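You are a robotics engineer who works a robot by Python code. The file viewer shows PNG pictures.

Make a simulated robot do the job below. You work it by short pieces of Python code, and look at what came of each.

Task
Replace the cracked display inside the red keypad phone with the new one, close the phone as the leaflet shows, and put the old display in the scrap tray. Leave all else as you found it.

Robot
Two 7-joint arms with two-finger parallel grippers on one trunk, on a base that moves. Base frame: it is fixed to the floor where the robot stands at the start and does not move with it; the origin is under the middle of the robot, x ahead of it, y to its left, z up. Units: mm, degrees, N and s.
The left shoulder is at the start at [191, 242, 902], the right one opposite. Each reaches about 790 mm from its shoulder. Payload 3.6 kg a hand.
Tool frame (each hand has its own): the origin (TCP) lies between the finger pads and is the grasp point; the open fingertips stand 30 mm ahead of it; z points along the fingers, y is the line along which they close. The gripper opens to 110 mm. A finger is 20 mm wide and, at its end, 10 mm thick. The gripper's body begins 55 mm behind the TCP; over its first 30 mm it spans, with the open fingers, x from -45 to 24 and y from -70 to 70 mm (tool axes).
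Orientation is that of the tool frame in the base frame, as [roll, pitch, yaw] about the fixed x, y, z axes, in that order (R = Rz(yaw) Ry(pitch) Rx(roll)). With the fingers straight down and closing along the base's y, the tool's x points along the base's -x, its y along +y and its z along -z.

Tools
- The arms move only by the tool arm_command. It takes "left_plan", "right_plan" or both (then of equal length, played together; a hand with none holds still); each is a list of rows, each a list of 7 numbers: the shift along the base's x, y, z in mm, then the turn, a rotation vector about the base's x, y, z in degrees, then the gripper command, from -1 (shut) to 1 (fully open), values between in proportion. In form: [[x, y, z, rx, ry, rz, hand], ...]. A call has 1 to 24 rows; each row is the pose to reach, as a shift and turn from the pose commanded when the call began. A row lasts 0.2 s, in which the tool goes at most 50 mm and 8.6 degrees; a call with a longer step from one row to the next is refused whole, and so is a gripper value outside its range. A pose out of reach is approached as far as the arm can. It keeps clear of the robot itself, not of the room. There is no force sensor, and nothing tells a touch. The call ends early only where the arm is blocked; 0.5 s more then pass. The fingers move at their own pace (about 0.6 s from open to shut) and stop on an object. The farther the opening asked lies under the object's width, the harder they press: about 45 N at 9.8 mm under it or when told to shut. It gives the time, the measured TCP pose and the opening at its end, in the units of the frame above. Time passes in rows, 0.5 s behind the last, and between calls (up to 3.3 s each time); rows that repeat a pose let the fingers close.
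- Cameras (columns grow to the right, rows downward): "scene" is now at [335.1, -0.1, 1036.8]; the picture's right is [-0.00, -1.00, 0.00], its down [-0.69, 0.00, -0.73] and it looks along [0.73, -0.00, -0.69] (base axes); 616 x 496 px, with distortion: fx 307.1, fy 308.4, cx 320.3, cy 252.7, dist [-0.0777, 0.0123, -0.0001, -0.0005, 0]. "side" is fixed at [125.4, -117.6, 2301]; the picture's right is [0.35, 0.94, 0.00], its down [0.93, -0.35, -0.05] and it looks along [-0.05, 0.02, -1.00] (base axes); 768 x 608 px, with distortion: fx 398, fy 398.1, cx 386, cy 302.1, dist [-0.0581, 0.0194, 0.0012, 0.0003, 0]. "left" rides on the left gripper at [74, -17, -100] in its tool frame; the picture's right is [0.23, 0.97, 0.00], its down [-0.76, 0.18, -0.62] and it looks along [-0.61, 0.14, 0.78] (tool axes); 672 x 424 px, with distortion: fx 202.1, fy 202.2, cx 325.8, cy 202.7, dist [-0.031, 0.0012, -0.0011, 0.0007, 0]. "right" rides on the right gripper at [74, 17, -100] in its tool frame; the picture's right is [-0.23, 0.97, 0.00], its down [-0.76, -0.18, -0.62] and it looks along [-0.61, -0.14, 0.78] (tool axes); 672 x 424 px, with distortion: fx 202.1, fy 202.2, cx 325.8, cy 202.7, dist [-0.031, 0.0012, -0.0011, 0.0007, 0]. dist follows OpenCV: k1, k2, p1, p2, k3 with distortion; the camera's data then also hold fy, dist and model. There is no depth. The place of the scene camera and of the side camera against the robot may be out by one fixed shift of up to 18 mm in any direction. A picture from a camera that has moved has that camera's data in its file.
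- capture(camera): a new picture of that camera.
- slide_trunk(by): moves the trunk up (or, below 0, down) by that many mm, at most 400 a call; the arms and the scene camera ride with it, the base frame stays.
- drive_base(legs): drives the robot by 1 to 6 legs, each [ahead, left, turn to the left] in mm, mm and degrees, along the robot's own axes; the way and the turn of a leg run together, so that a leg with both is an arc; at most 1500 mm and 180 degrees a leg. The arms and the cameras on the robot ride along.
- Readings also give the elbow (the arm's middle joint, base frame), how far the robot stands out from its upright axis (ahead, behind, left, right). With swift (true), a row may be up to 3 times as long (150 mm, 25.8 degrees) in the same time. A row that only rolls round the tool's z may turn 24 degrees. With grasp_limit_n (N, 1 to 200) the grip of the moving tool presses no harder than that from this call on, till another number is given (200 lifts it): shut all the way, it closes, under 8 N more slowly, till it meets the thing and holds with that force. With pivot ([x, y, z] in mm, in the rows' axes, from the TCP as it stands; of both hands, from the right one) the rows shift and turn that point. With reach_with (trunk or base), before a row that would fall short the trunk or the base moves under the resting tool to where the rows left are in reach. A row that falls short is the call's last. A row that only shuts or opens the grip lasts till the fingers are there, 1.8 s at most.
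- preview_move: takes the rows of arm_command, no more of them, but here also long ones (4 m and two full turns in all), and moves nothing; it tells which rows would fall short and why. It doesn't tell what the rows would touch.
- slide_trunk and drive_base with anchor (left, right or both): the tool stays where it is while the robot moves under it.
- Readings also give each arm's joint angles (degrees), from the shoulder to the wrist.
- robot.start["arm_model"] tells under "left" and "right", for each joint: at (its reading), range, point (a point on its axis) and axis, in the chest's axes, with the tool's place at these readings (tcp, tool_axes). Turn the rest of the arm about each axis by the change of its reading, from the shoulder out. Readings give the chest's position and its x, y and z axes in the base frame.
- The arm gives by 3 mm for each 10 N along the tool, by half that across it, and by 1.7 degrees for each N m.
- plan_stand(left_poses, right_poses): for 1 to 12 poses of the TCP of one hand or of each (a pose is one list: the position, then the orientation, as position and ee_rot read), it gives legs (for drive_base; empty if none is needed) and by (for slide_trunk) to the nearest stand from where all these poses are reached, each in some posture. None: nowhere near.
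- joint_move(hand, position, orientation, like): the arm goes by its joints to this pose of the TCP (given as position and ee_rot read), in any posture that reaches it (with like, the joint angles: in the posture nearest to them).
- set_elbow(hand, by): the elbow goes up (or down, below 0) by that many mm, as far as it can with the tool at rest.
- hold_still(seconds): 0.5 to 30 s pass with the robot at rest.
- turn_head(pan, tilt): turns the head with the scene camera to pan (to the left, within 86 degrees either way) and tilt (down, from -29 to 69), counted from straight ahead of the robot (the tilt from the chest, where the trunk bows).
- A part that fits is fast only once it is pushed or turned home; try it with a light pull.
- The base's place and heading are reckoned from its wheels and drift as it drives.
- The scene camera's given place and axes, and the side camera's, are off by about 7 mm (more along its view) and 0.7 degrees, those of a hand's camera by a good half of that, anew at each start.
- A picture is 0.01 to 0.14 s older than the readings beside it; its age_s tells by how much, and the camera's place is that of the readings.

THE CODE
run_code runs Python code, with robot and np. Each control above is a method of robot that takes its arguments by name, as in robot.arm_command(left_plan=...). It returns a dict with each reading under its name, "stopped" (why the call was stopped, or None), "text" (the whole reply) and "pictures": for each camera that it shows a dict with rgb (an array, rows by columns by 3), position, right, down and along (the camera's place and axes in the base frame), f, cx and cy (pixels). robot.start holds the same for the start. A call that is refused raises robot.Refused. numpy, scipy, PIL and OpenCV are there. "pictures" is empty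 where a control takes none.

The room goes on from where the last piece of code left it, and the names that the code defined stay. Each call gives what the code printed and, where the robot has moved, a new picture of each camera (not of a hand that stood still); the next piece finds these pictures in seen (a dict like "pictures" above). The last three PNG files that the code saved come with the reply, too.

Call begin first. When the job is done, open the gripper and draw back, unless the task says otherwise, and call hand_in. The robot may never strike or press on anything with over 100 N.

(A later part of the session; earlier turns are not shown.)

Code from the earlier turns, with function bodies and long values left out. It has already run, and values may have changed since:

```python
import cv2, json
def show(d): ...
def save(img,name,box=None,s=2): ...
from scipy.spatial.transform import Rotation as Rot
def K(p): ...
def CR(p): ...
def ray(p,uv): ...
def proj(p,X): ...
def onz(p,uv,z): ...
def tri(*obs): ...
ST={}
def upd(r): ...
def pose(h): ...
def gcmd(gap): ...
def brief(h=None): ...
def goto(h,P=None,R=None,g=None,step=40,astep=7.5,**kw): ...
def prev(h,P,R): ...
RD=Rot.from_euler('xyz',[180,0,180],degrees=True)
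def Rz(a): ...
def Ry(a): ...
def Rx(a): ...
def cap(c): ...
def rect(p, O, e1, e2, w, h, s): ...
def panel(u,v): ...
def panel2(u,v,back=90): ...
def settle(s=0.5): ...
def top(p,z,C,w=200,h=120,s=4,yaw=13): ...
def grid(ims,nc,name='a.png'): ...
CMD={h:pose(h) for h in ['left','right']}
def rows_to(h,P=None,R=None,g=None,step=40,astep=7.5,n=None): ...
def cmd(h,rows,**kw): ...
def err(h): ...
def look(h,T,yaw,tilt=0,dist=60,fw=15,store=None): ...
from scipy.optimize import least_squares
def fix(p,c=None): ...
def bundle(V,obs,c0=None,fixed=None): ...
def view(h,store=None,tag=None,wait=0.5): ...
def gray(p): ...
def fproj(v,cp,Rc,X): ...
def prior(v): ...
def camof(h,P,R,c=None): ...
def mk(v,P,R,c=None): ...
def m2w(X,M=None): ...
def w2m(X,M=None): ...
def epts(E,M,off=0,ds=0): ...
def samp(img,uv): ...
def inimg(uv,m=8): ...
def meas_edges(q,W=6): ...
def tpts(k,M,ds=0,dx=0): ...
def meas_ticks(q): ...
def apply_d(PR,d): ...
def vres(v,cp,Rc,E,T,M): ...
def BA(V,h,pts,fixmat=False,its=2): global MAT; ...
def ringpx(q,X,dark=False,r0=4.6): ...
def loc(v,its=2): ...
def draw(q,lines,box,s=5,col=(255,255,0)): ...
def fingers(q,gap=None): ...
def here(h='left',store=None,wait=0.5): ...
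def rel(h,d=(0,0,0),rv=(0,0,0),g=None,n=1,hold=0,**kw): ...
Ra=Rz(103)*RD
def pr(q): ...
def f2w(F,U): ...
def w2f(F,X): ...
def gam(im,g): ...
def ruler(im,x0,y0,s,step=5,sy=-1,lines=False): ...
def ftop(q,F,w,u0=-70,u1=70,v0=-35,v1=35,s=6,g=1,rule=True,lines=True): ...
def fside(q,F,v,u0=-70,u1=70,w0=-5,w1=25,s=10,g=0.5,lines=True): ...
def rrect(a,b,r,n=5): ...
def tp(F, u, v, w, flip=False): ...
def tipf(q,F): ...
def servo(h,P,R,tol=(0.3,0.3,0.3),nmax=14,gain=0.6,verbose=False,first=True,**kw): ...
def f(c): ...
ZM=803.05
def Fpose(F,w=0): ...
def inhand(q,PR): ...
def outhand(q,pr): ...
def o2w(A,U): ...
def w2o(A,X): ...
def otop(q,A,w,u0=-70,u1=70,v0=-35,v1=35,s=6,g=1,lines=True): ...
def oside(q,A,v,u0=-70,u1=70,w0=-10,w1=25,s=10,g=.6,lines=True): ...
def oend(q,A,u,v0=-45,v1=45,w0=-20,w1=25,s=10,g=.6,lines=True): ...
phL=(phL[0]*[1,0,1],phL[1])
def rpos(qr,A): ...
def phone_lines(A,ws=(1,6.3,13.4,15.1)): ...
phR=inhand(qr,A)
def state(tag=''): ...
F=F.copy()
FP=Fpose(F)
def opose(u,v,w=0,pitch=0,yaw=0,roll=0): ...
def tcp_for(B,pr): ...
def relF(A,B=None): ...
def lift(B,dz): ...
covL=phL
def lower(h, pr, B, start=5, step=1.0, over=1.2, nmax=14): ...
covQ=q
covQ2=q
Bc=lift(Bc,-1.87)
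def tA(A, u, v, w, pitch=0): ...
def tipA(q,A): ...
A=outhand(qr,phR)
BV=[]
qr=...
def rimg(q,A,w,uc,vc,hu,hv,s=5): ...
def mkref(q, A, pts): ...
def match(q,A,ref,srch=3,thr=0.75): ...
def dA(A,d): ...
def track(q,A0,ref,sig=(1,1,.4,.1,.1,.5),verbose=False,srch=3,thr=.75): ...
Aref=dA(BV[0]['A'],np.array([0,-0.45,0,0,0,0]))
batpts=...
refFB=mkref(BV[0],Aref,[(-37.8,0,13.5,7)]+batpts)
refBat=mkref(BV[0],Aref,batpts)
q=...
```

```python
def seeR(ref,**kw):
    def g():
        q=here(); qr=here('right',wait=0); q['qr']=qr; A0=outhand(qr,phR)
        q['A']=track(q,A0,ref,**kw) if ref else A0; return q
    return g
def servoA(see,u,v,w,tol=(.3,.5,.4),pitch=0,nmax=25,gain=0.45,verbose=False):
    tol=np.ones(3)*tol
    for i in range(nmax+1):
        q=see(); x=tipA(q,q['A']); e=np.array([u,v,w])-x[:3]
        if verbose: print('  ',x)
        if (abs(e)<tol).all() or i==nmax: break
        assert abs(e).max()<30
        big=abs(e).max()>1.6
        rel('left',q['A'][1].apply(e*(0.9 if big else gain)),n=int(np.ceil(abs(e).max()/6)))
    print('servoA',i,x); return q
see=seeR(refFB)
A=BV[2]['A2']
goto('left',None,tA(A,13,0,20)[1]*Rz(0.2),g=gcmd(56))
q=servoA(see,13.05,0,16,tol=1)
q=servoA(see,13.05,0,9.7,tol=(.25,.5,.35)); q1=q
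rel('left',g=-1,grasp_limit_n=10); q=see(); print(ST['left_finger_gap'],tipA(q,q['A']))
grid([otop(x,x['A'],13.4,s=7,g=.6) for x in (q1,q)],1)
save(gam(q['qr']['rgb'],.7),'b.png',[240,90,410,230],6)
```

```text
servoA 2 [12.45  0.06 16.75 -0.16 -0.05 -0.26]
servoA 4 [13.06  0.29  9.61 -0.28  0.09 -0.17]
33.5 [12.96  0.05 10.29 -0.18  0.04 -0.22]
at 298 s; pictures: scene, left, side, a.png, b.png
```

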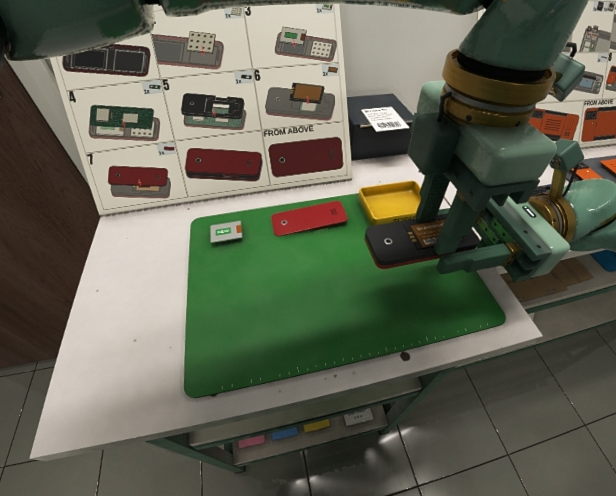

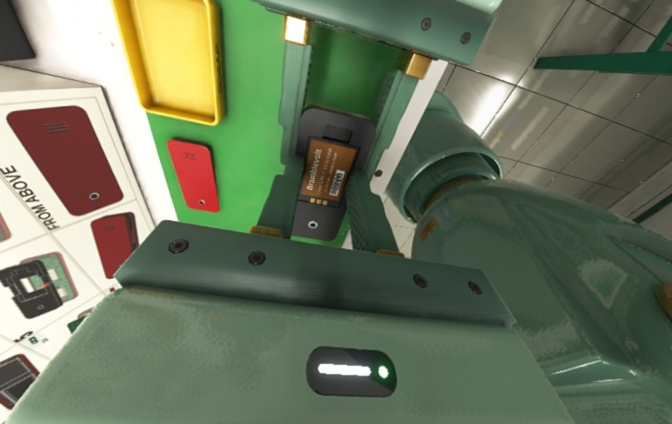

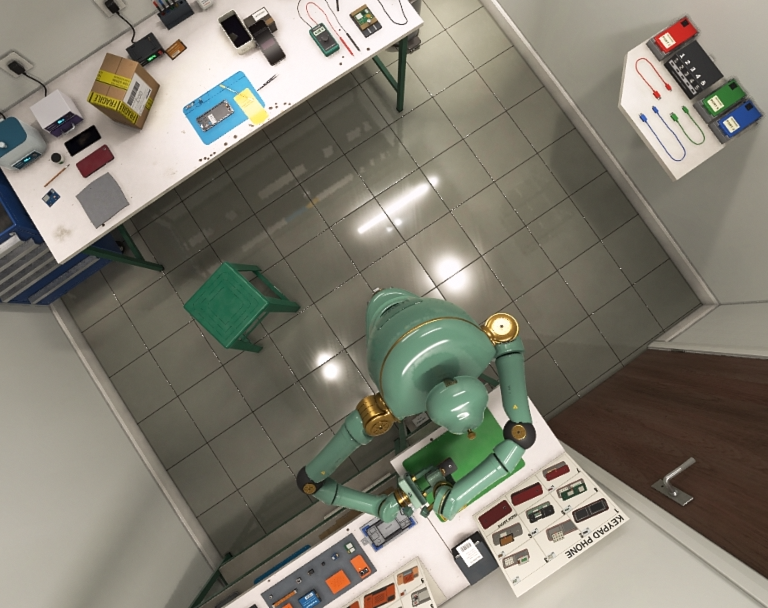

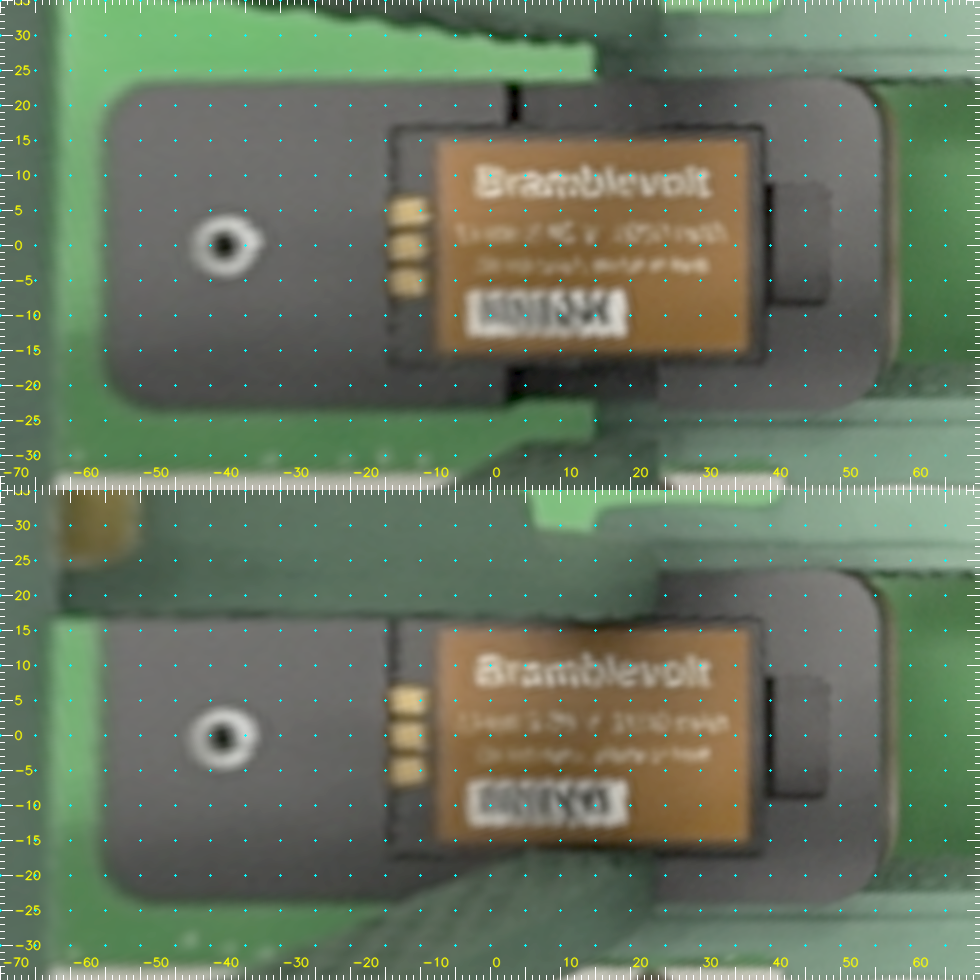

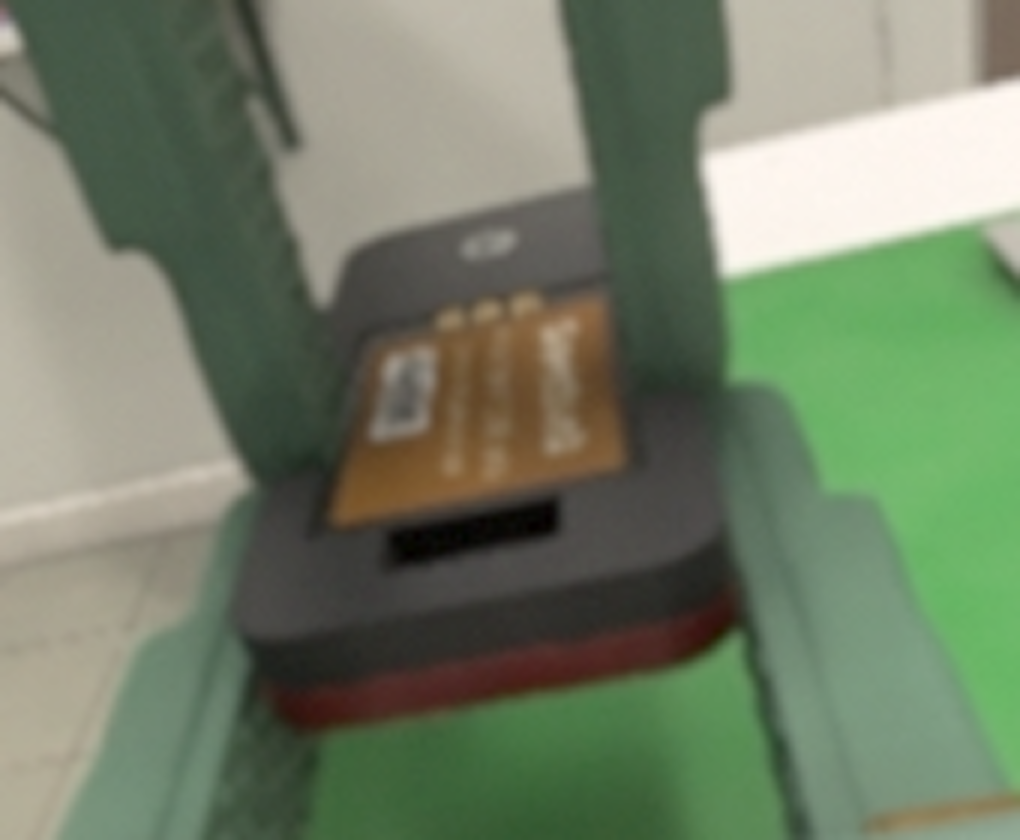

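```python
rel('left',g=-1,grasp_limit_n=15); q=see(); print(ST['left_finger_gap'],tipA(q,q['A']))
batL=inhand(q,q['A']); batQ=q
def pull(pr,nmax=8,free=2.8,step=1):
    q0=here(); qr0=here('right',wait=0); A0=outhand(qr0,phR); c0=CMD['left'][0].copy(); x0=tipA(q0,A0); out=[]
    for k in range(nmax):
        rel('left',[0,0,step]); q=here(); qr=here('right',wait=0); A=outhand(qr,phR); x=tipA(q,A)-x0; out.append((q,qr))
        print('cmd',(CMD['left'][0]-c0)[2].round(1),'rel',x,'holder moved',relF(A,A0),'gaps',ST['left_finger_gap'],ST['right_finger_gap'])
        if x[2]>free: break
    return [(q0,qr0)]+out
o=pull(batL,7)
grid([cv2.resize(gam(x[1]['rgb'][95:225,250:400],.7),None,fx=4,fy=4,interpolation=cv2.INTER_CUBIC) for x in [o[0],o[len(o)//2],o[-1]]],3)
```

```text
33.3 [12.99  0.04 10.33 -0.2  -0.02 -0.2 ]
cmd 1.0 rel [-1.01 -0.76  0.48 -0.09  0.06  0.01] holder moved [-0.11 -0.12  0.37  0.07  0.01 -0.03] gaps 33.3 47.4
cmd 2.0 rel [-1.16 -0.7   1.9  -0.11  0.13 -0.02] holder moved [ 0.1   0.08  0.18  0.06  0.01 -0.03] gaps 33.3 47.4
cmd 3.0 rel [-1.3  -0.64  3.01 -0.14  0.19 -0.01] holder moved [-0.08 -0.29  0.24  0.14 -0.01 -0.03] gaps 33.3 47.4
at 302 s; pictures: scene, right, left, side, a.png
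```

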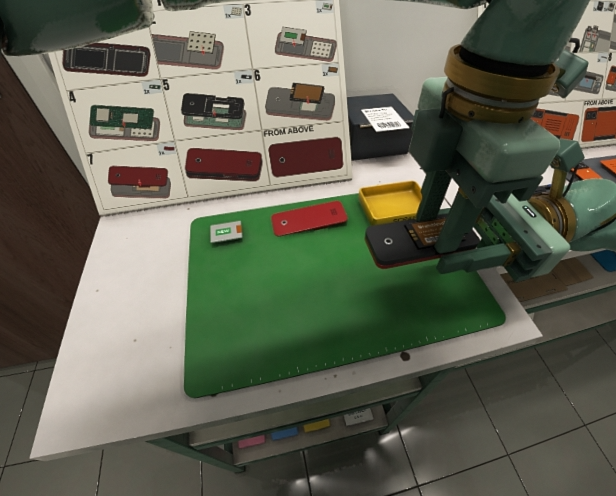

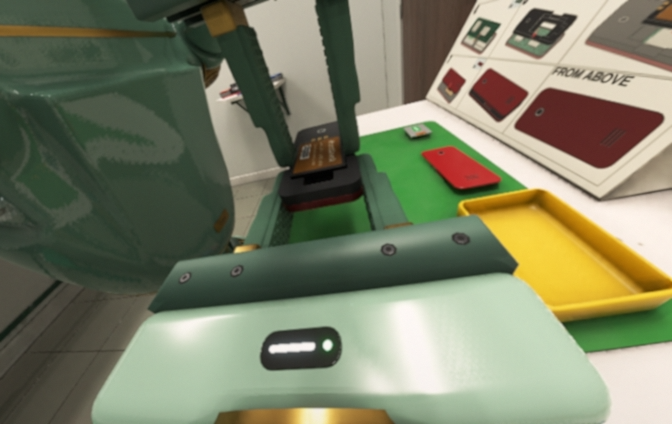

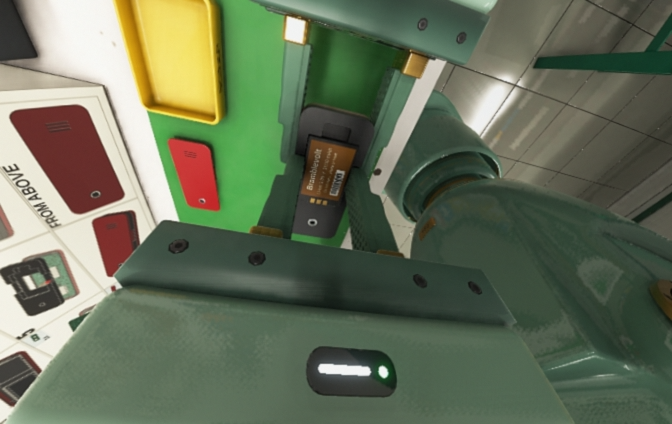

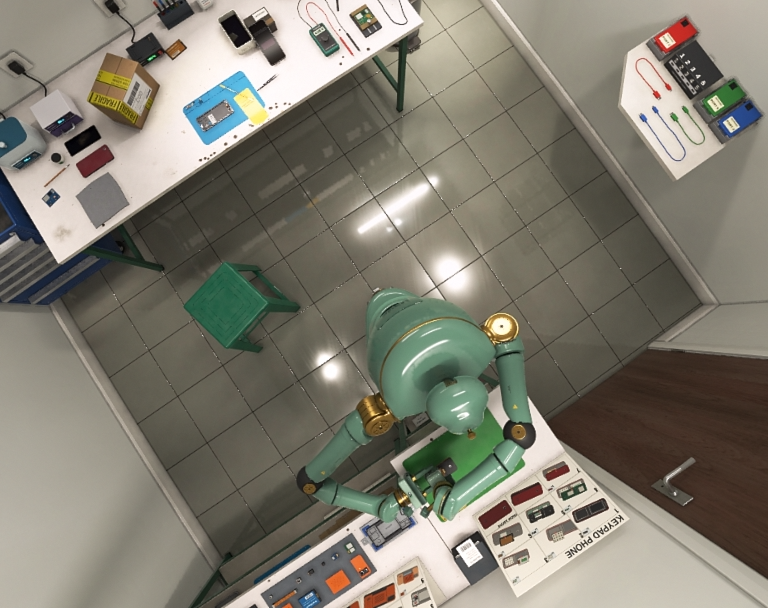

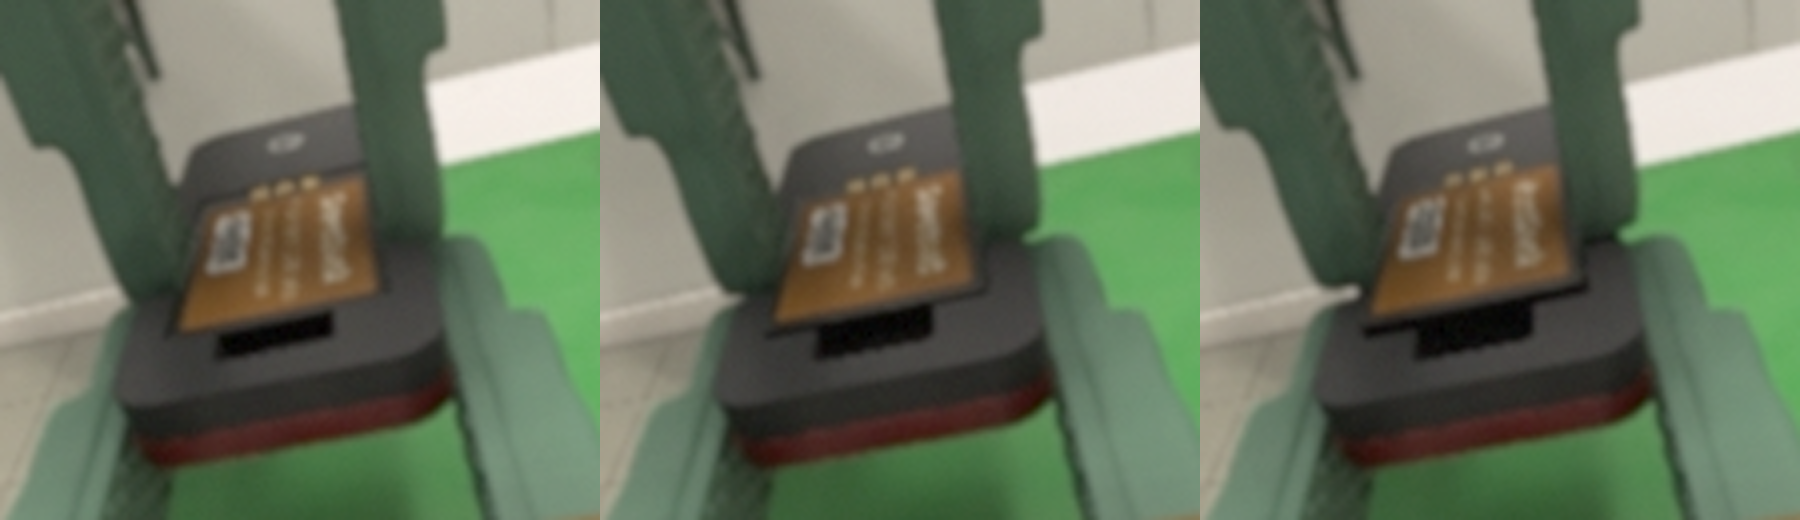

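```python
rel('left',[0,0,6],n=3); rel('left',[0,0,25],n=2); q=here()
B=track(q,outhand(q,batL),refBat,verbose=True); batL2=inhand(q,B); print(batL[0],batL2[0])
def lower(h,pr,B,nmax=16,lagmax=2.6):
    q=here(h); z0=(CMD[h][0]-q['T'][0])[2]
    for k in range(nmax):
        dz=outhand(q,pr)[0][2]-B[0][2]
        rel(h,[0,0,-max(1,min(dz-2,5))]); zp=q['T'][0][2]; q=here(h); lag=(q['T'][0]-CMD[h][0])[2]+z0; x=relF(outhand(q,pr),B)
        print('  ',x,'lag',round(lag,2))
        if zp-q['T'][0][2]<0.3 and (lag>lagmax or (lag>1.0 and x[2]<0.4)): break
    return q
Bb=opose(-138,-20,-8.6)
goto('left',*tcp_for(lift(Bb,140),batL2),step=30)
goto('left',*tcp_for(lift(Bb,20),batL2),step=30)
q=servo('left',*tcp_for(lift(Bb,6),batL2),tol=1.0)
q=lower('left',batL2,Bb); Bb=outhand(q,batL2); qb1=q
rel('left',g=gcmd(45)); rel('left',[0,0,35],n=3); q=here(); Bb2=track(q,Bb,refBat,verbose=True); print(relF(Bb),relF(Bb2))
grid([otop(qb1,Bb,13.4,g=.6),otop(q,Bb2,13.4,g=.6)],2)
```

```text
track d [-0.39  0.06 -0.67 -0.    0.01 -0.25] n 7 / 8 res 0.3 ncc [0.96 0.91 0.95 0.83 0.94 0.88 0.81]
[-12.99   0.05  40.32] [-13.38  -0.01  40.99]
servo 1 left over [ 0.4  -0.82  0.09] [-0.   -0.27 -0.21] (66, 12) cmd-true [-0.74  0.3   0.63]
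   [ 0.22  0.15  2.33 -0.27  0.03  0.23] lag 0.34
   [ 0.14 -0.32  1.72 -0.27  0.09  0.23] lag 0.72
   [ 0.3   0.31  1.12 -0.31  0.07  0.22] lag 1.13
   [-0.54  0.08  0.32 -0.15 -0.05  0.22] lag 1.35
   [-0.48  0.21  0.29 -0.17 -0.05  0.23] lag 2.32
   track d [ 0.38  0.07  0.39 -0.    0.05  0.21] n 8 / 8 res 0.19 ncc [0.83 0.92 0.98 0.98 0.83 0.95 0.95 0.96]
[-138.48  -19.79   -8.31   -0.17   -0.05    0.23] [-138.11  -19.72   -7.93   -0.17    0.      0.44]
at 318 s; pictures: scene, right, left, side, a.png
```

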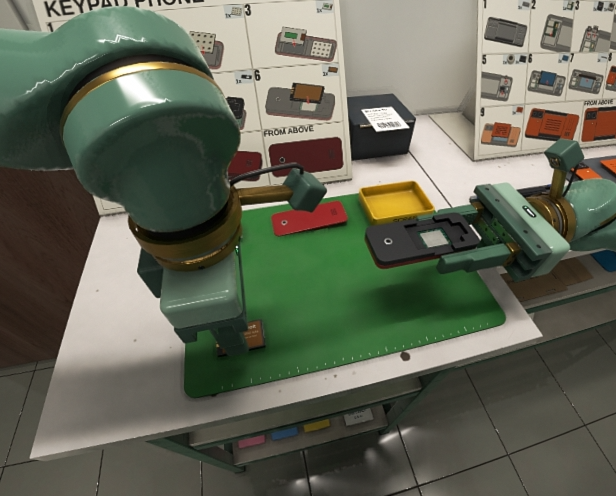

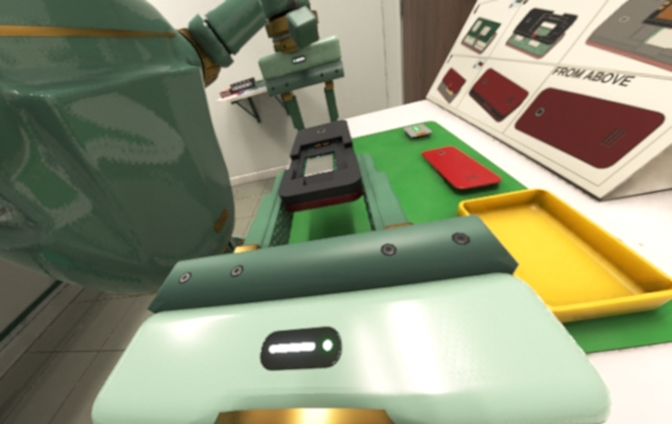

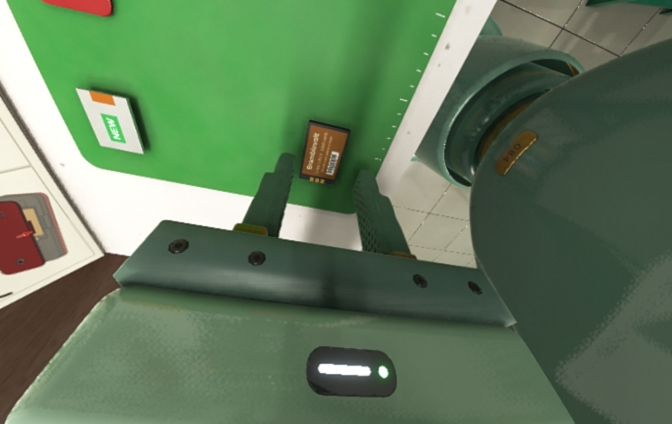

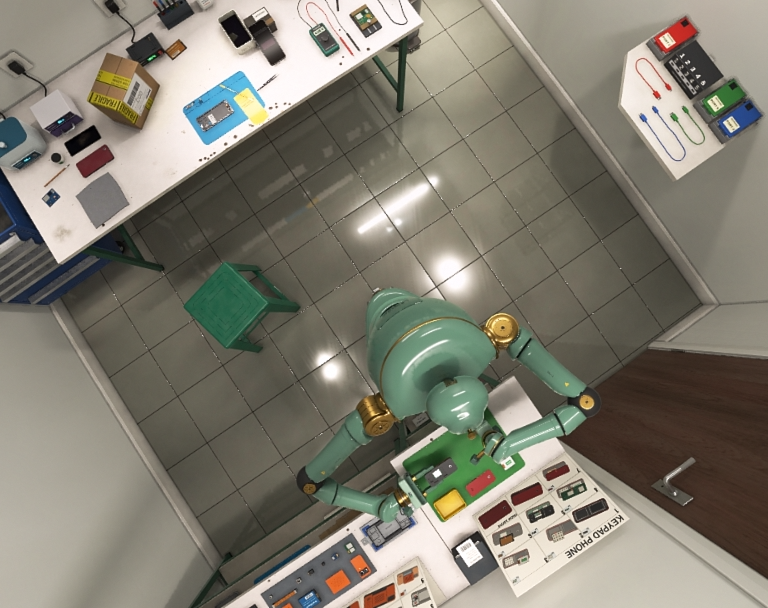

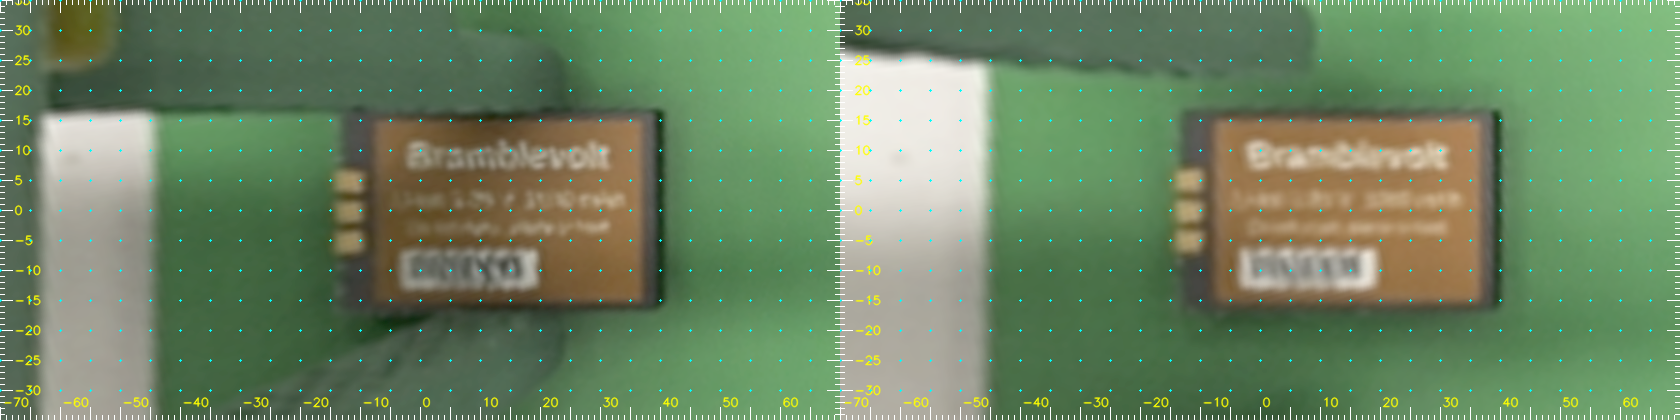

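```python
Bb=Bb2
rel('left',[0,0,110],n=3)
qr=here('right'); A=outhand(qr,phR)
refRing=refFB[:1]
FV=[]
for u,v,w in [(-45,0,40),(-9,0,25)]:
    goto('left',*tA(A,u,v,w),g=gcmd(70)); q=seeR(refRing,sig=(1,1,.05,.02,.02,.02),verbose=True)(); FV.append(q); print(tipA(q,q['A']),q['n'],q['sd'][:3],relF(q['A']))
grid([otop(q,q['A'],13.4,s=9,g=.6) for q in FV],1)
```

```text
track d [-0.24 -0.53  0.    0.    0.    0.  ] n 1 / 1 res 0.01 ncc [0.99]
[-43.9   -1.19  44.1   -0.35   0.1    0.2 ] (121, 13) [0.24 0.19 0.16] [78.95 -0.1  89.53 -0.14 -0.13  0.08]
   track d [-0.03 -0.36  0.    0.    0.    0.  ] n 1 / 1 res 0.01 ncc [0.98]
[-9.26 -0.86 27.84 -0.44  0.1   0.2 ] (76, 9) [0.28 0.22 0.21] [79.18  0.13 89.55 -0.13 -0.12  0.1 ]
at 322 s; pictures: scene, left, side, a.png
```

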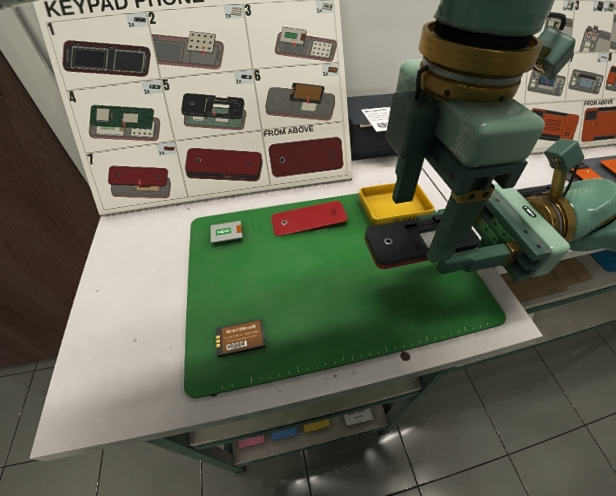

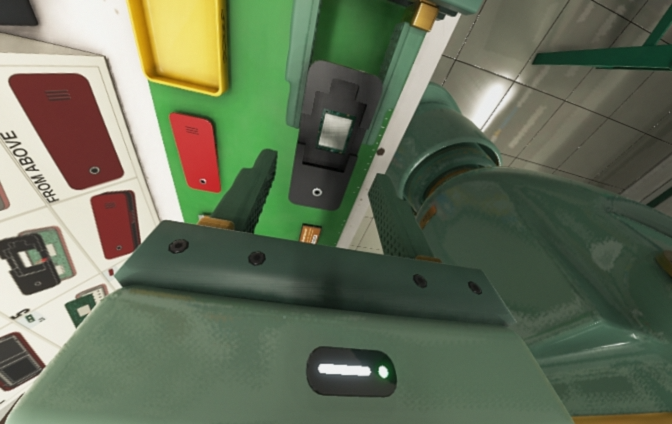

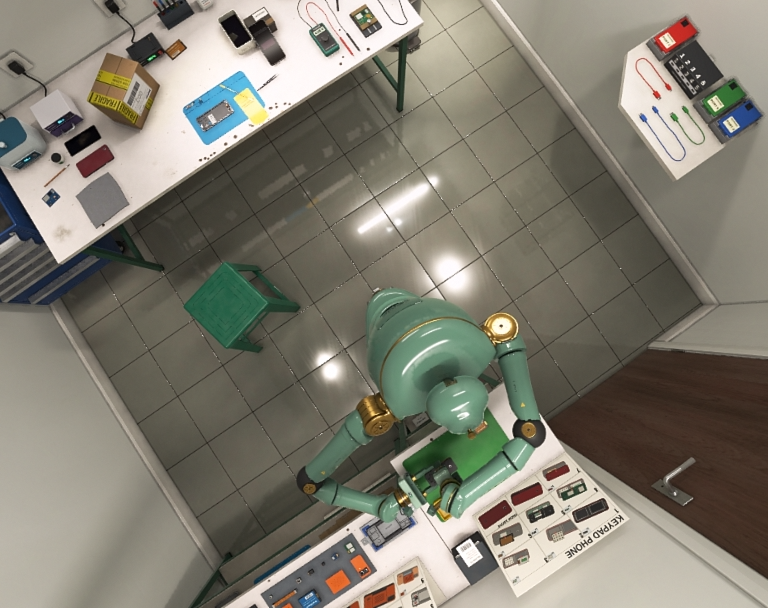

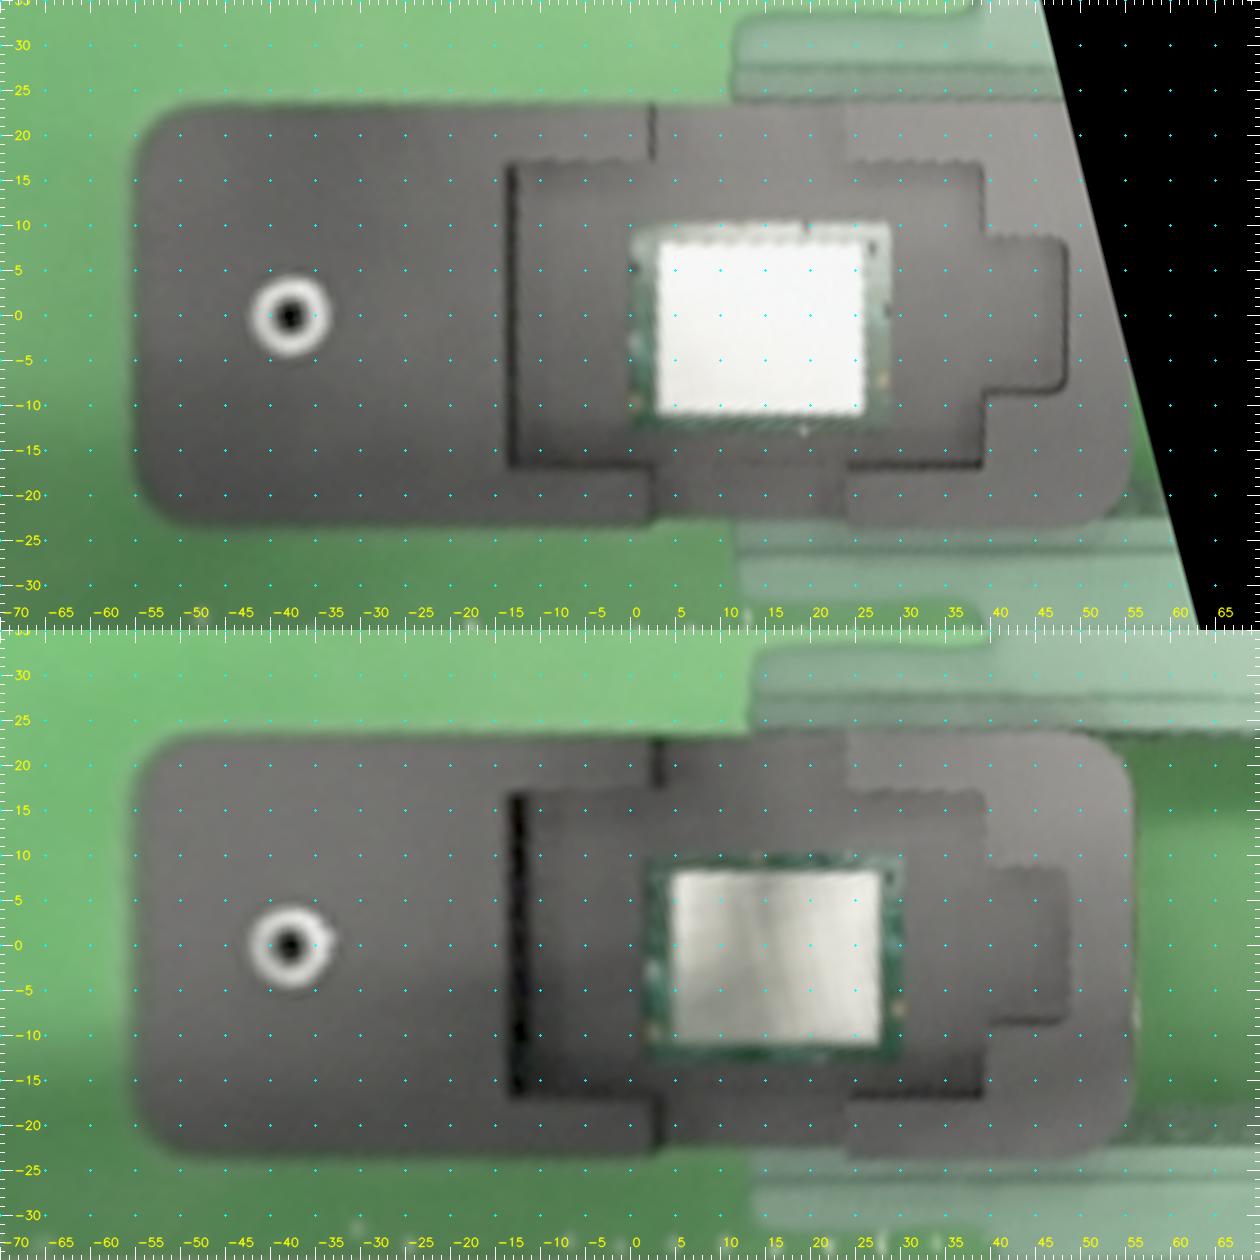

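```python
phR=inhand(FV[1]['qr'],FV[1]['A']); print(phR[0])
see=seeR(refRing,sig=(1,1,.05,.02,.02,.02))
goto('left',None,tA(FV[1]['A'],13,0,20)[1]*Rz(0.2),g=gcmd(57))
q=servoA(see,-9,0,15,tol=1)
q=servoA(see,-9,0,8.3,tol=(.7,.4,.4))
rel('left',g=-1,grasp_limit_n=30); q=see(); print(ST['left_finger_gap'],tipA(q,q['A']))
frL=inhand(q,q['A']); frQ=q
o=pull(frL,8)
grid([cv2.resize(gam(x[1]['rgb'][95:225,250:400],.7),None,fx=4,fy=4,interpolation=cv2.INTER_CUBIC) for x in [o[0],o[len(o)//2],o[-1]]],3)
```

```text
[ 3.79  0.4  40.17]
servoA 2 [-8.22 -0.19 14.97 -0.36  0.09 -0.05]
servoA 11 [-8.7  -0.01  8.35 -0.29  0.2  -0.11]
47.3 [-8.82 -0.03  8.68 -0.26  0.23 -0.1 ]
cmd 1.0 rel [-0.08  0.11  0.03 -0.05 -0.   -0.01] holder moved [-0.46  0.43  0.29 -0.08  0.03 -0.11] gaps 47.3 47.4
cmd 2.0 rel [-0.3   0.45  0.12 -0.13 -0.07 -0.05] holder moved [ 0.09 -0.05  0.77  0.03  0.17  0.03] gaps 47.3 47.4
cmd 3.0 rel [-0.25  0.41  0.27 -0.15 -0.06 -0.01] holder moved [-0.76 -0.27  1.06  0.06  0.16  0.02] gaps 47.3 47.4
cmd 4.0 rel [ 0.06 -0.16  0.1  -0.03 -0.07  0.05] holder moved [-1.27 -0.26  1.74  0.11  0.3   0.1 ] gaps 47.3 47.4
cmd 5.0 rel [ 0.31 -0.17  0.25 -0.05 -0.19  0.  ] holder moved [-0.95  0.29  2.05  0.04  0.41  0.02] gaps 47.3 47.4
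cmd 6.0 rel [-0.66 -0.37  5.    0.    0.01  0.01] holder moved [ 0.23  0.34 -0.23 -0.03  0.09 -0.01] gaps 47.3 47.4
at 347 s; pictures: scene, left, side, a.png
```

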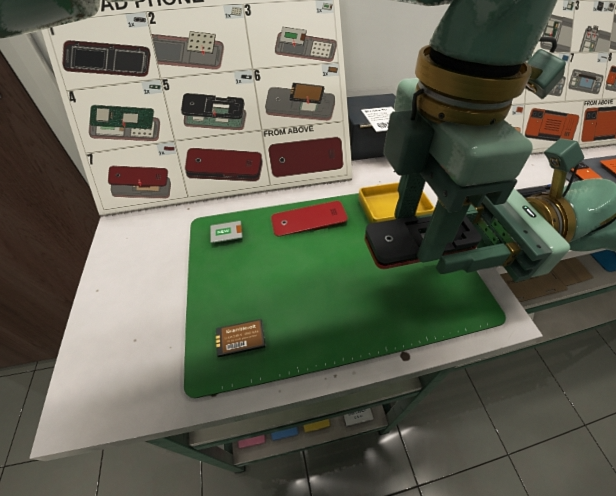

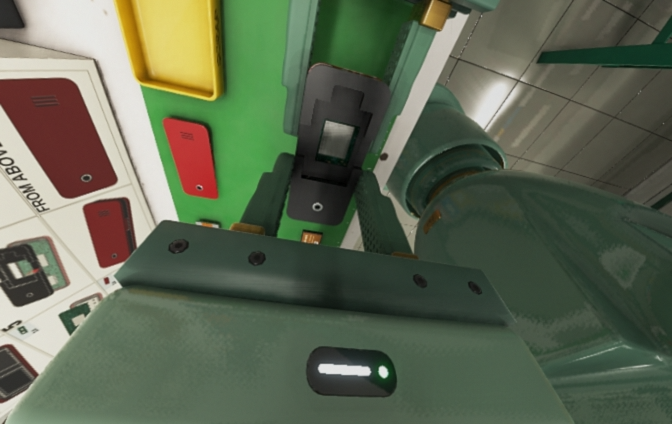

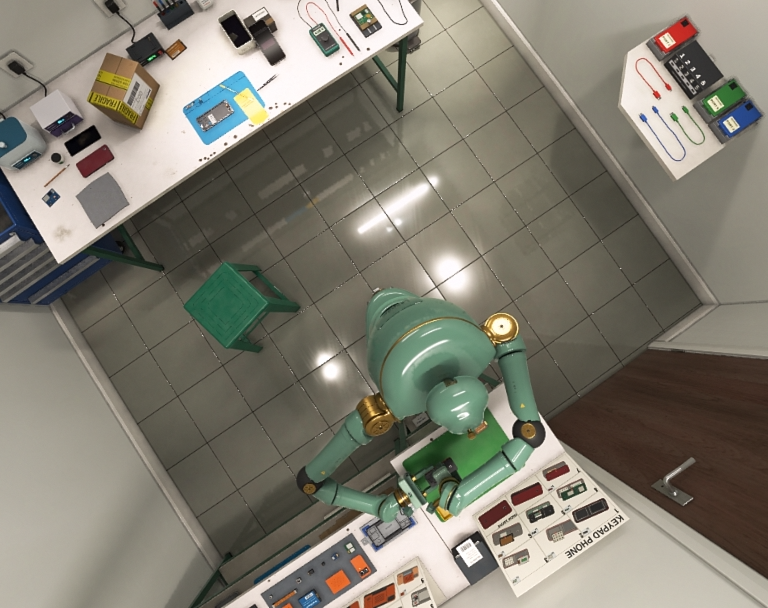

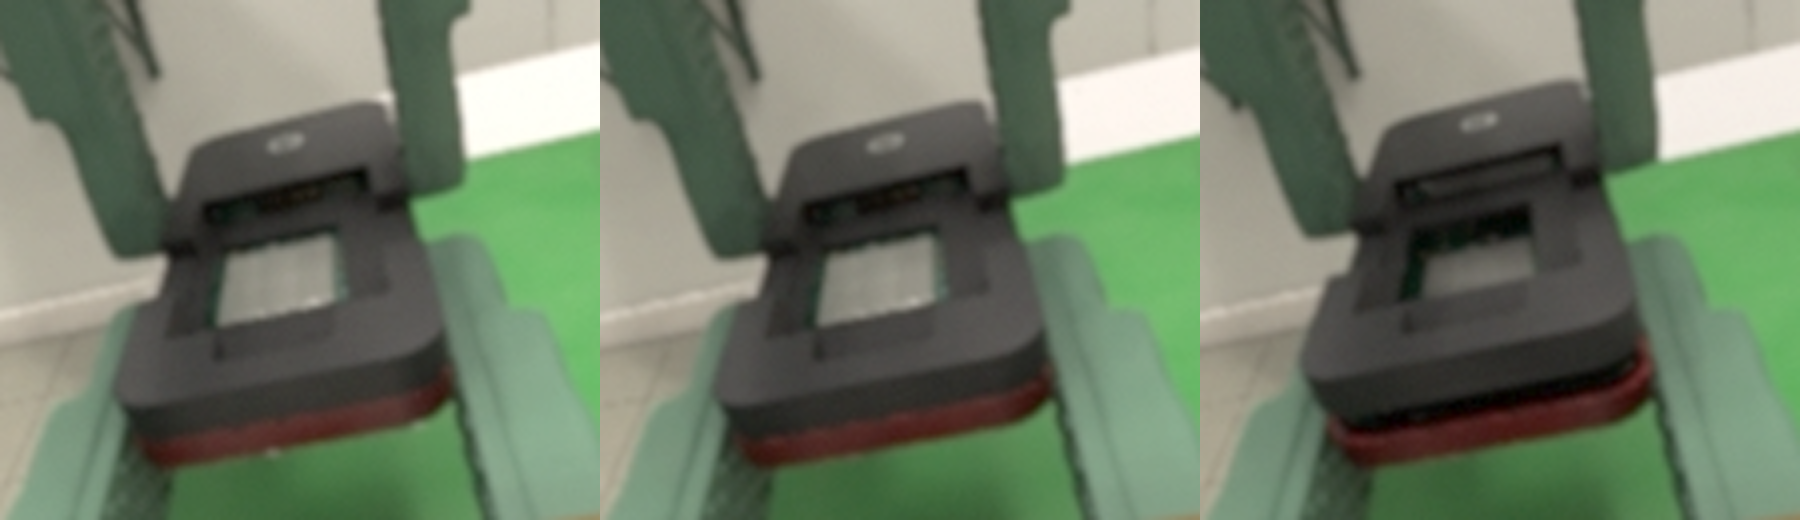

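```python
rel('left',[0,0,10],n=3); rel('left',[0,0,50],n=4); q=here(); qr=here('right'); AR=outhand(qr,phR); AL=outhand(q,frL)
save(gam(qr['rgb'],.6),'a.png',[200,0,440,230],5)
grid([otop(q,AL,13.4,g=.6),oend(qr,AL,55.7,-42,42,-10,32)],2,'b.png')
```

```text
at 350 s; pictures: scene, left, side, a.png, b.png
```

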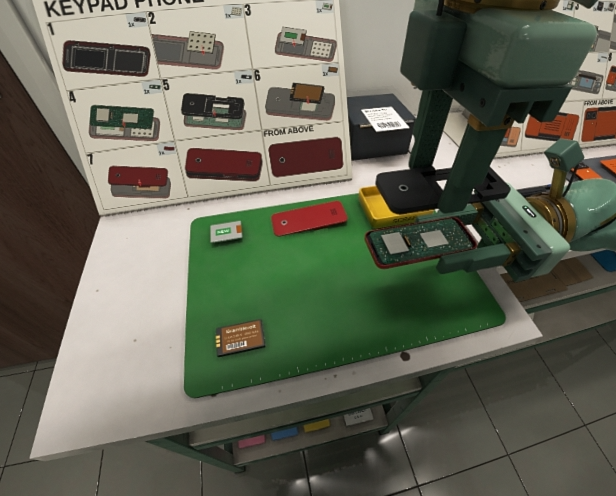

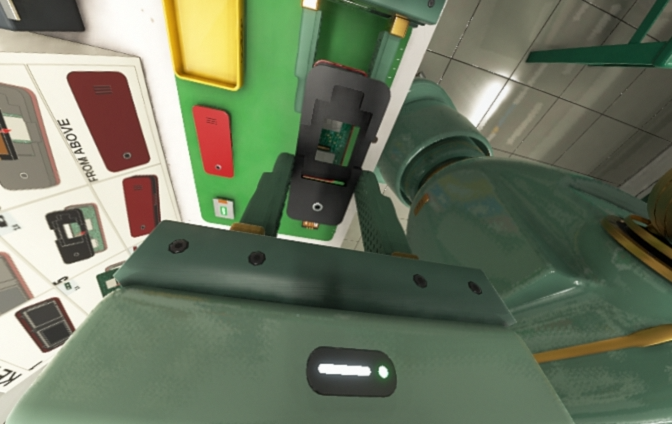

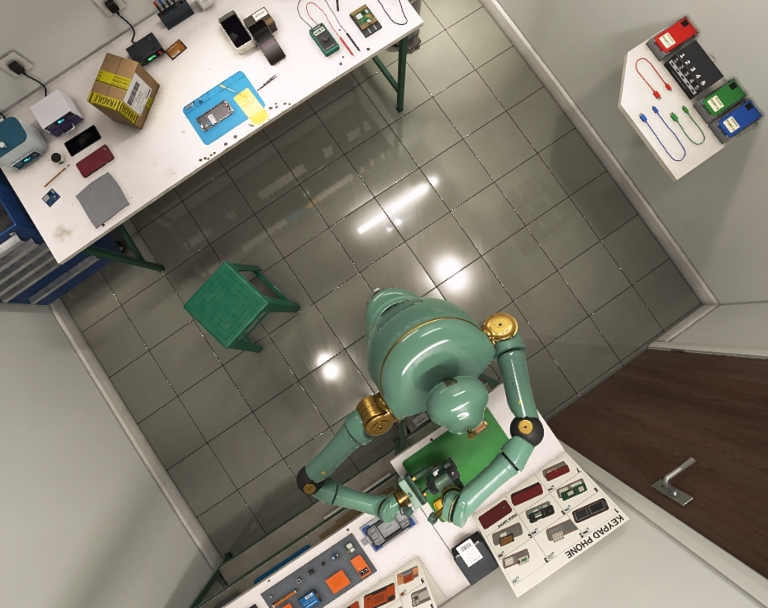

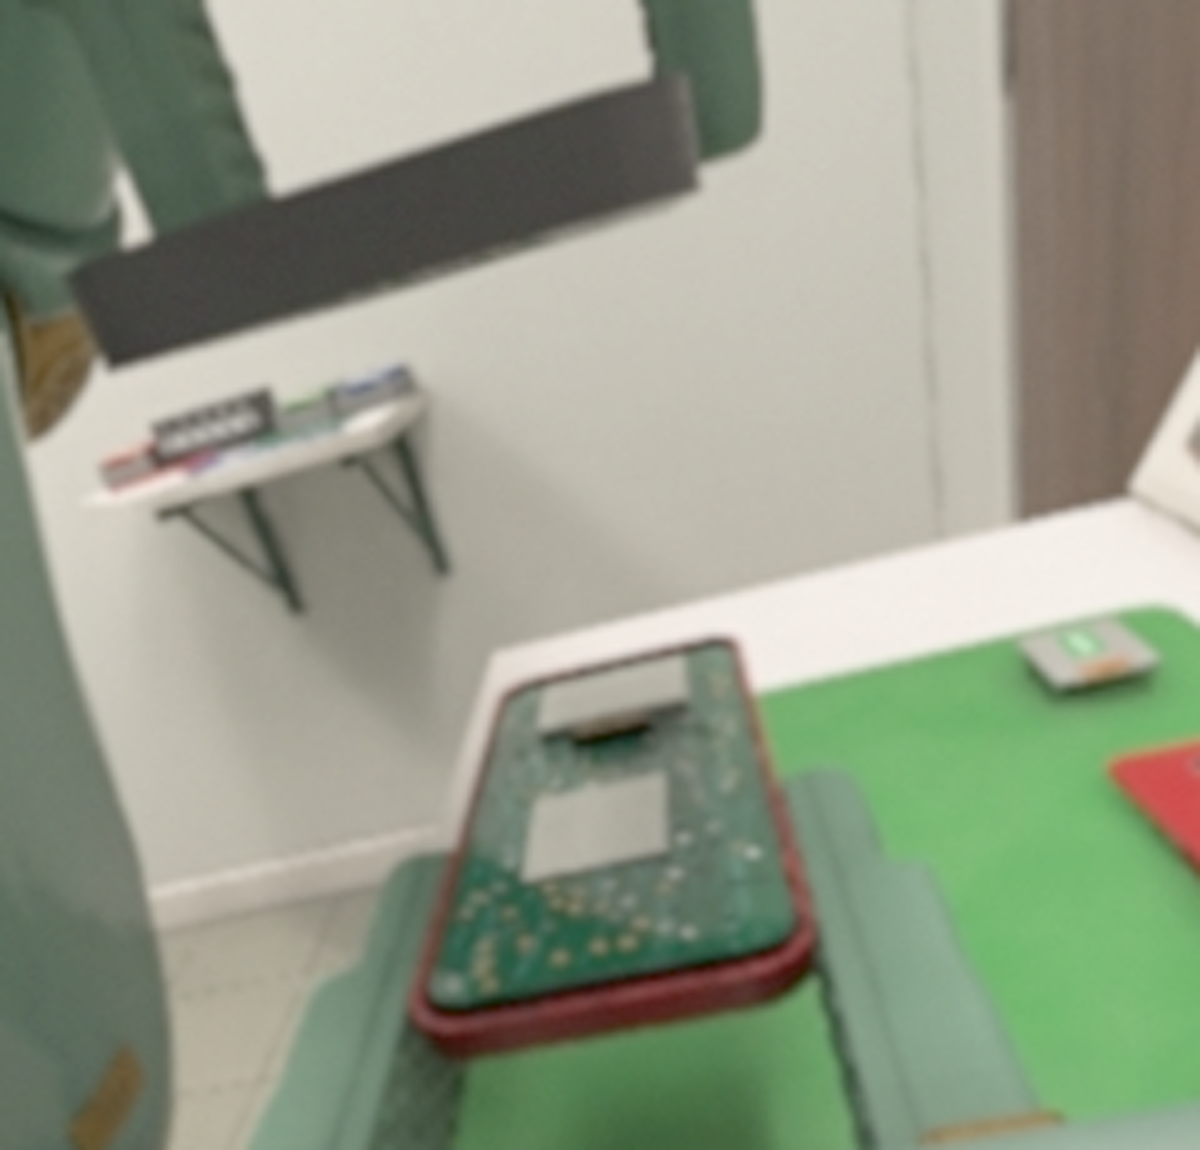

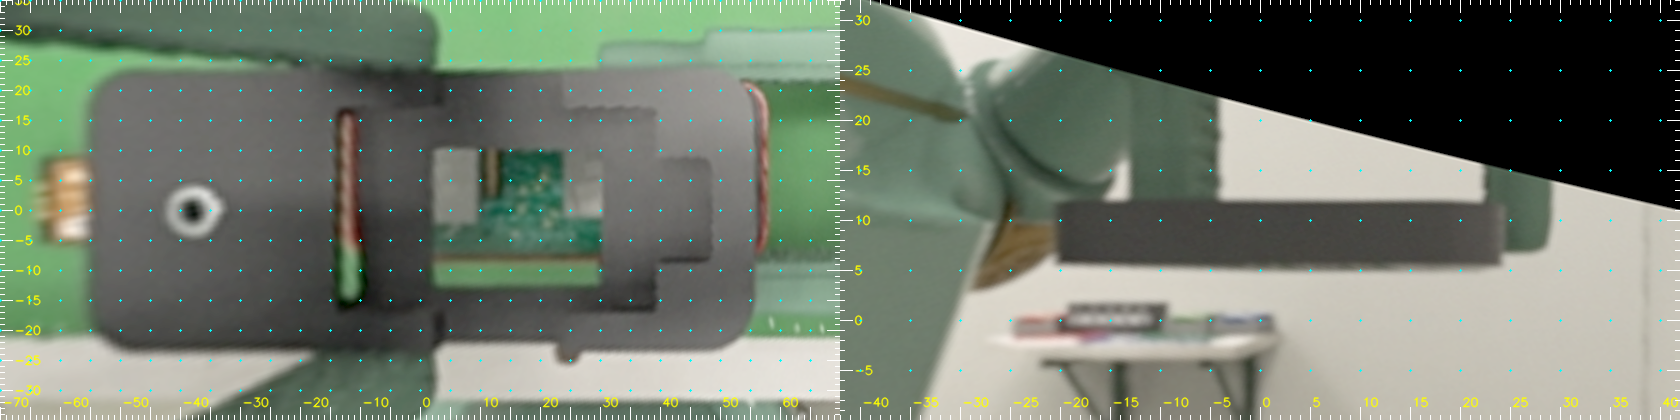

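```python
Bf=opose(-20,78,-6.6)
goto('left',*tcp_for(lift(Bf,150),frL),step=30)
goto('left',*tcp_for(lift(Bf,20),frL),step=30)
q=servo('left',*tcp_for(lift(Bf,6),frL),tol=1.0)
q=lower('left',frL,Bf); Bf=outhand(q,frL); qb1=q
rel('left',g=gcmd(57)); rel('left',[0,0,35],n=3); q=here(); print(relF(Bf)); Bf=lift(Bf,-6.6-relF(Bf)[2]); qf=q
grid([otop(qb1,Bf,13.4,g=.6),otop(q,Bf,13.4,g=.6)],2)
rel('left',[0,0,110],n=3)
qr=here('right'); A=outhand(qr,phR)
PVw=[]
for u,v,w in [(-45,0,35),(-30,40,30),(-30,-30,30),(10,0,30)]:
    goto('left',*tA(A,u,v,w),g=gcmd(80)); q=seeR(None)(); PVw.append(q); print(tipA(q,q['A']),q['n'],q['sd'][:3],relF(q['A']))
grid([otop(q,q['A'],6.6,s=6,g=.7) for q in PVw],2,'b.png')
```

```text
servo 1 left over [ 0.47  0.54 -0.13] [ 0.07 -0.17 -0.1 ] (62, 20) cmd-true [-0.79 -1.58  1.04]
   [ 1.58 -0.75  2.98 -0.17 -0.05  0.08] lag 0.98
   [ 1.41 -1.6   2.61 -0.15 -0.05  0.13] lag 1.61
   [ 1.64 -0.98  1.9  -0.18 -0.02  0.11] lag 1.9
   [ 1.78 -1.61  1.16 -0.12 -0.11  0.1 ] lag 2.14
   [ 2.18 -1.75  0.8   0.   -0.2   0.17] lag 2.77
   [ 2.47 -1.91  0.76 -0.02 -0.12  0.18] lag 3.74
[-17.53  76.09  -5.84  -0.02  -0.12   0.18]
[-41.44  -1.07  38.72  -0.47   0.66   0.13] (123, 14) [0.37 0.23 0.2 ] [78.74  0.51 89.02 -0.11 -0.1   0.07]
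[-27.63  38.93  31.4   -0.25   0.26   0.06] (49, 1) [0.3  0.45 0.26] [78.68  0.51 89.02 -0.1  -0.1   0.07]
[-26.36 -31.02  29.6   -0.21   0.24  -0.06] (95, 18) [0.22 0.18 0.19] [79.33  0.55 89.35 -0.16 -0.09  0.14]
[10.78 -0.41 30.3  -0.24  0.32  0.  ] (65, 4) [0.3  0.33 0.23] [79.34  0.48 89.36 -0.17 -0.1   0.11]
at 371 s; pictures: scene, left, side, a.png, b.png
```

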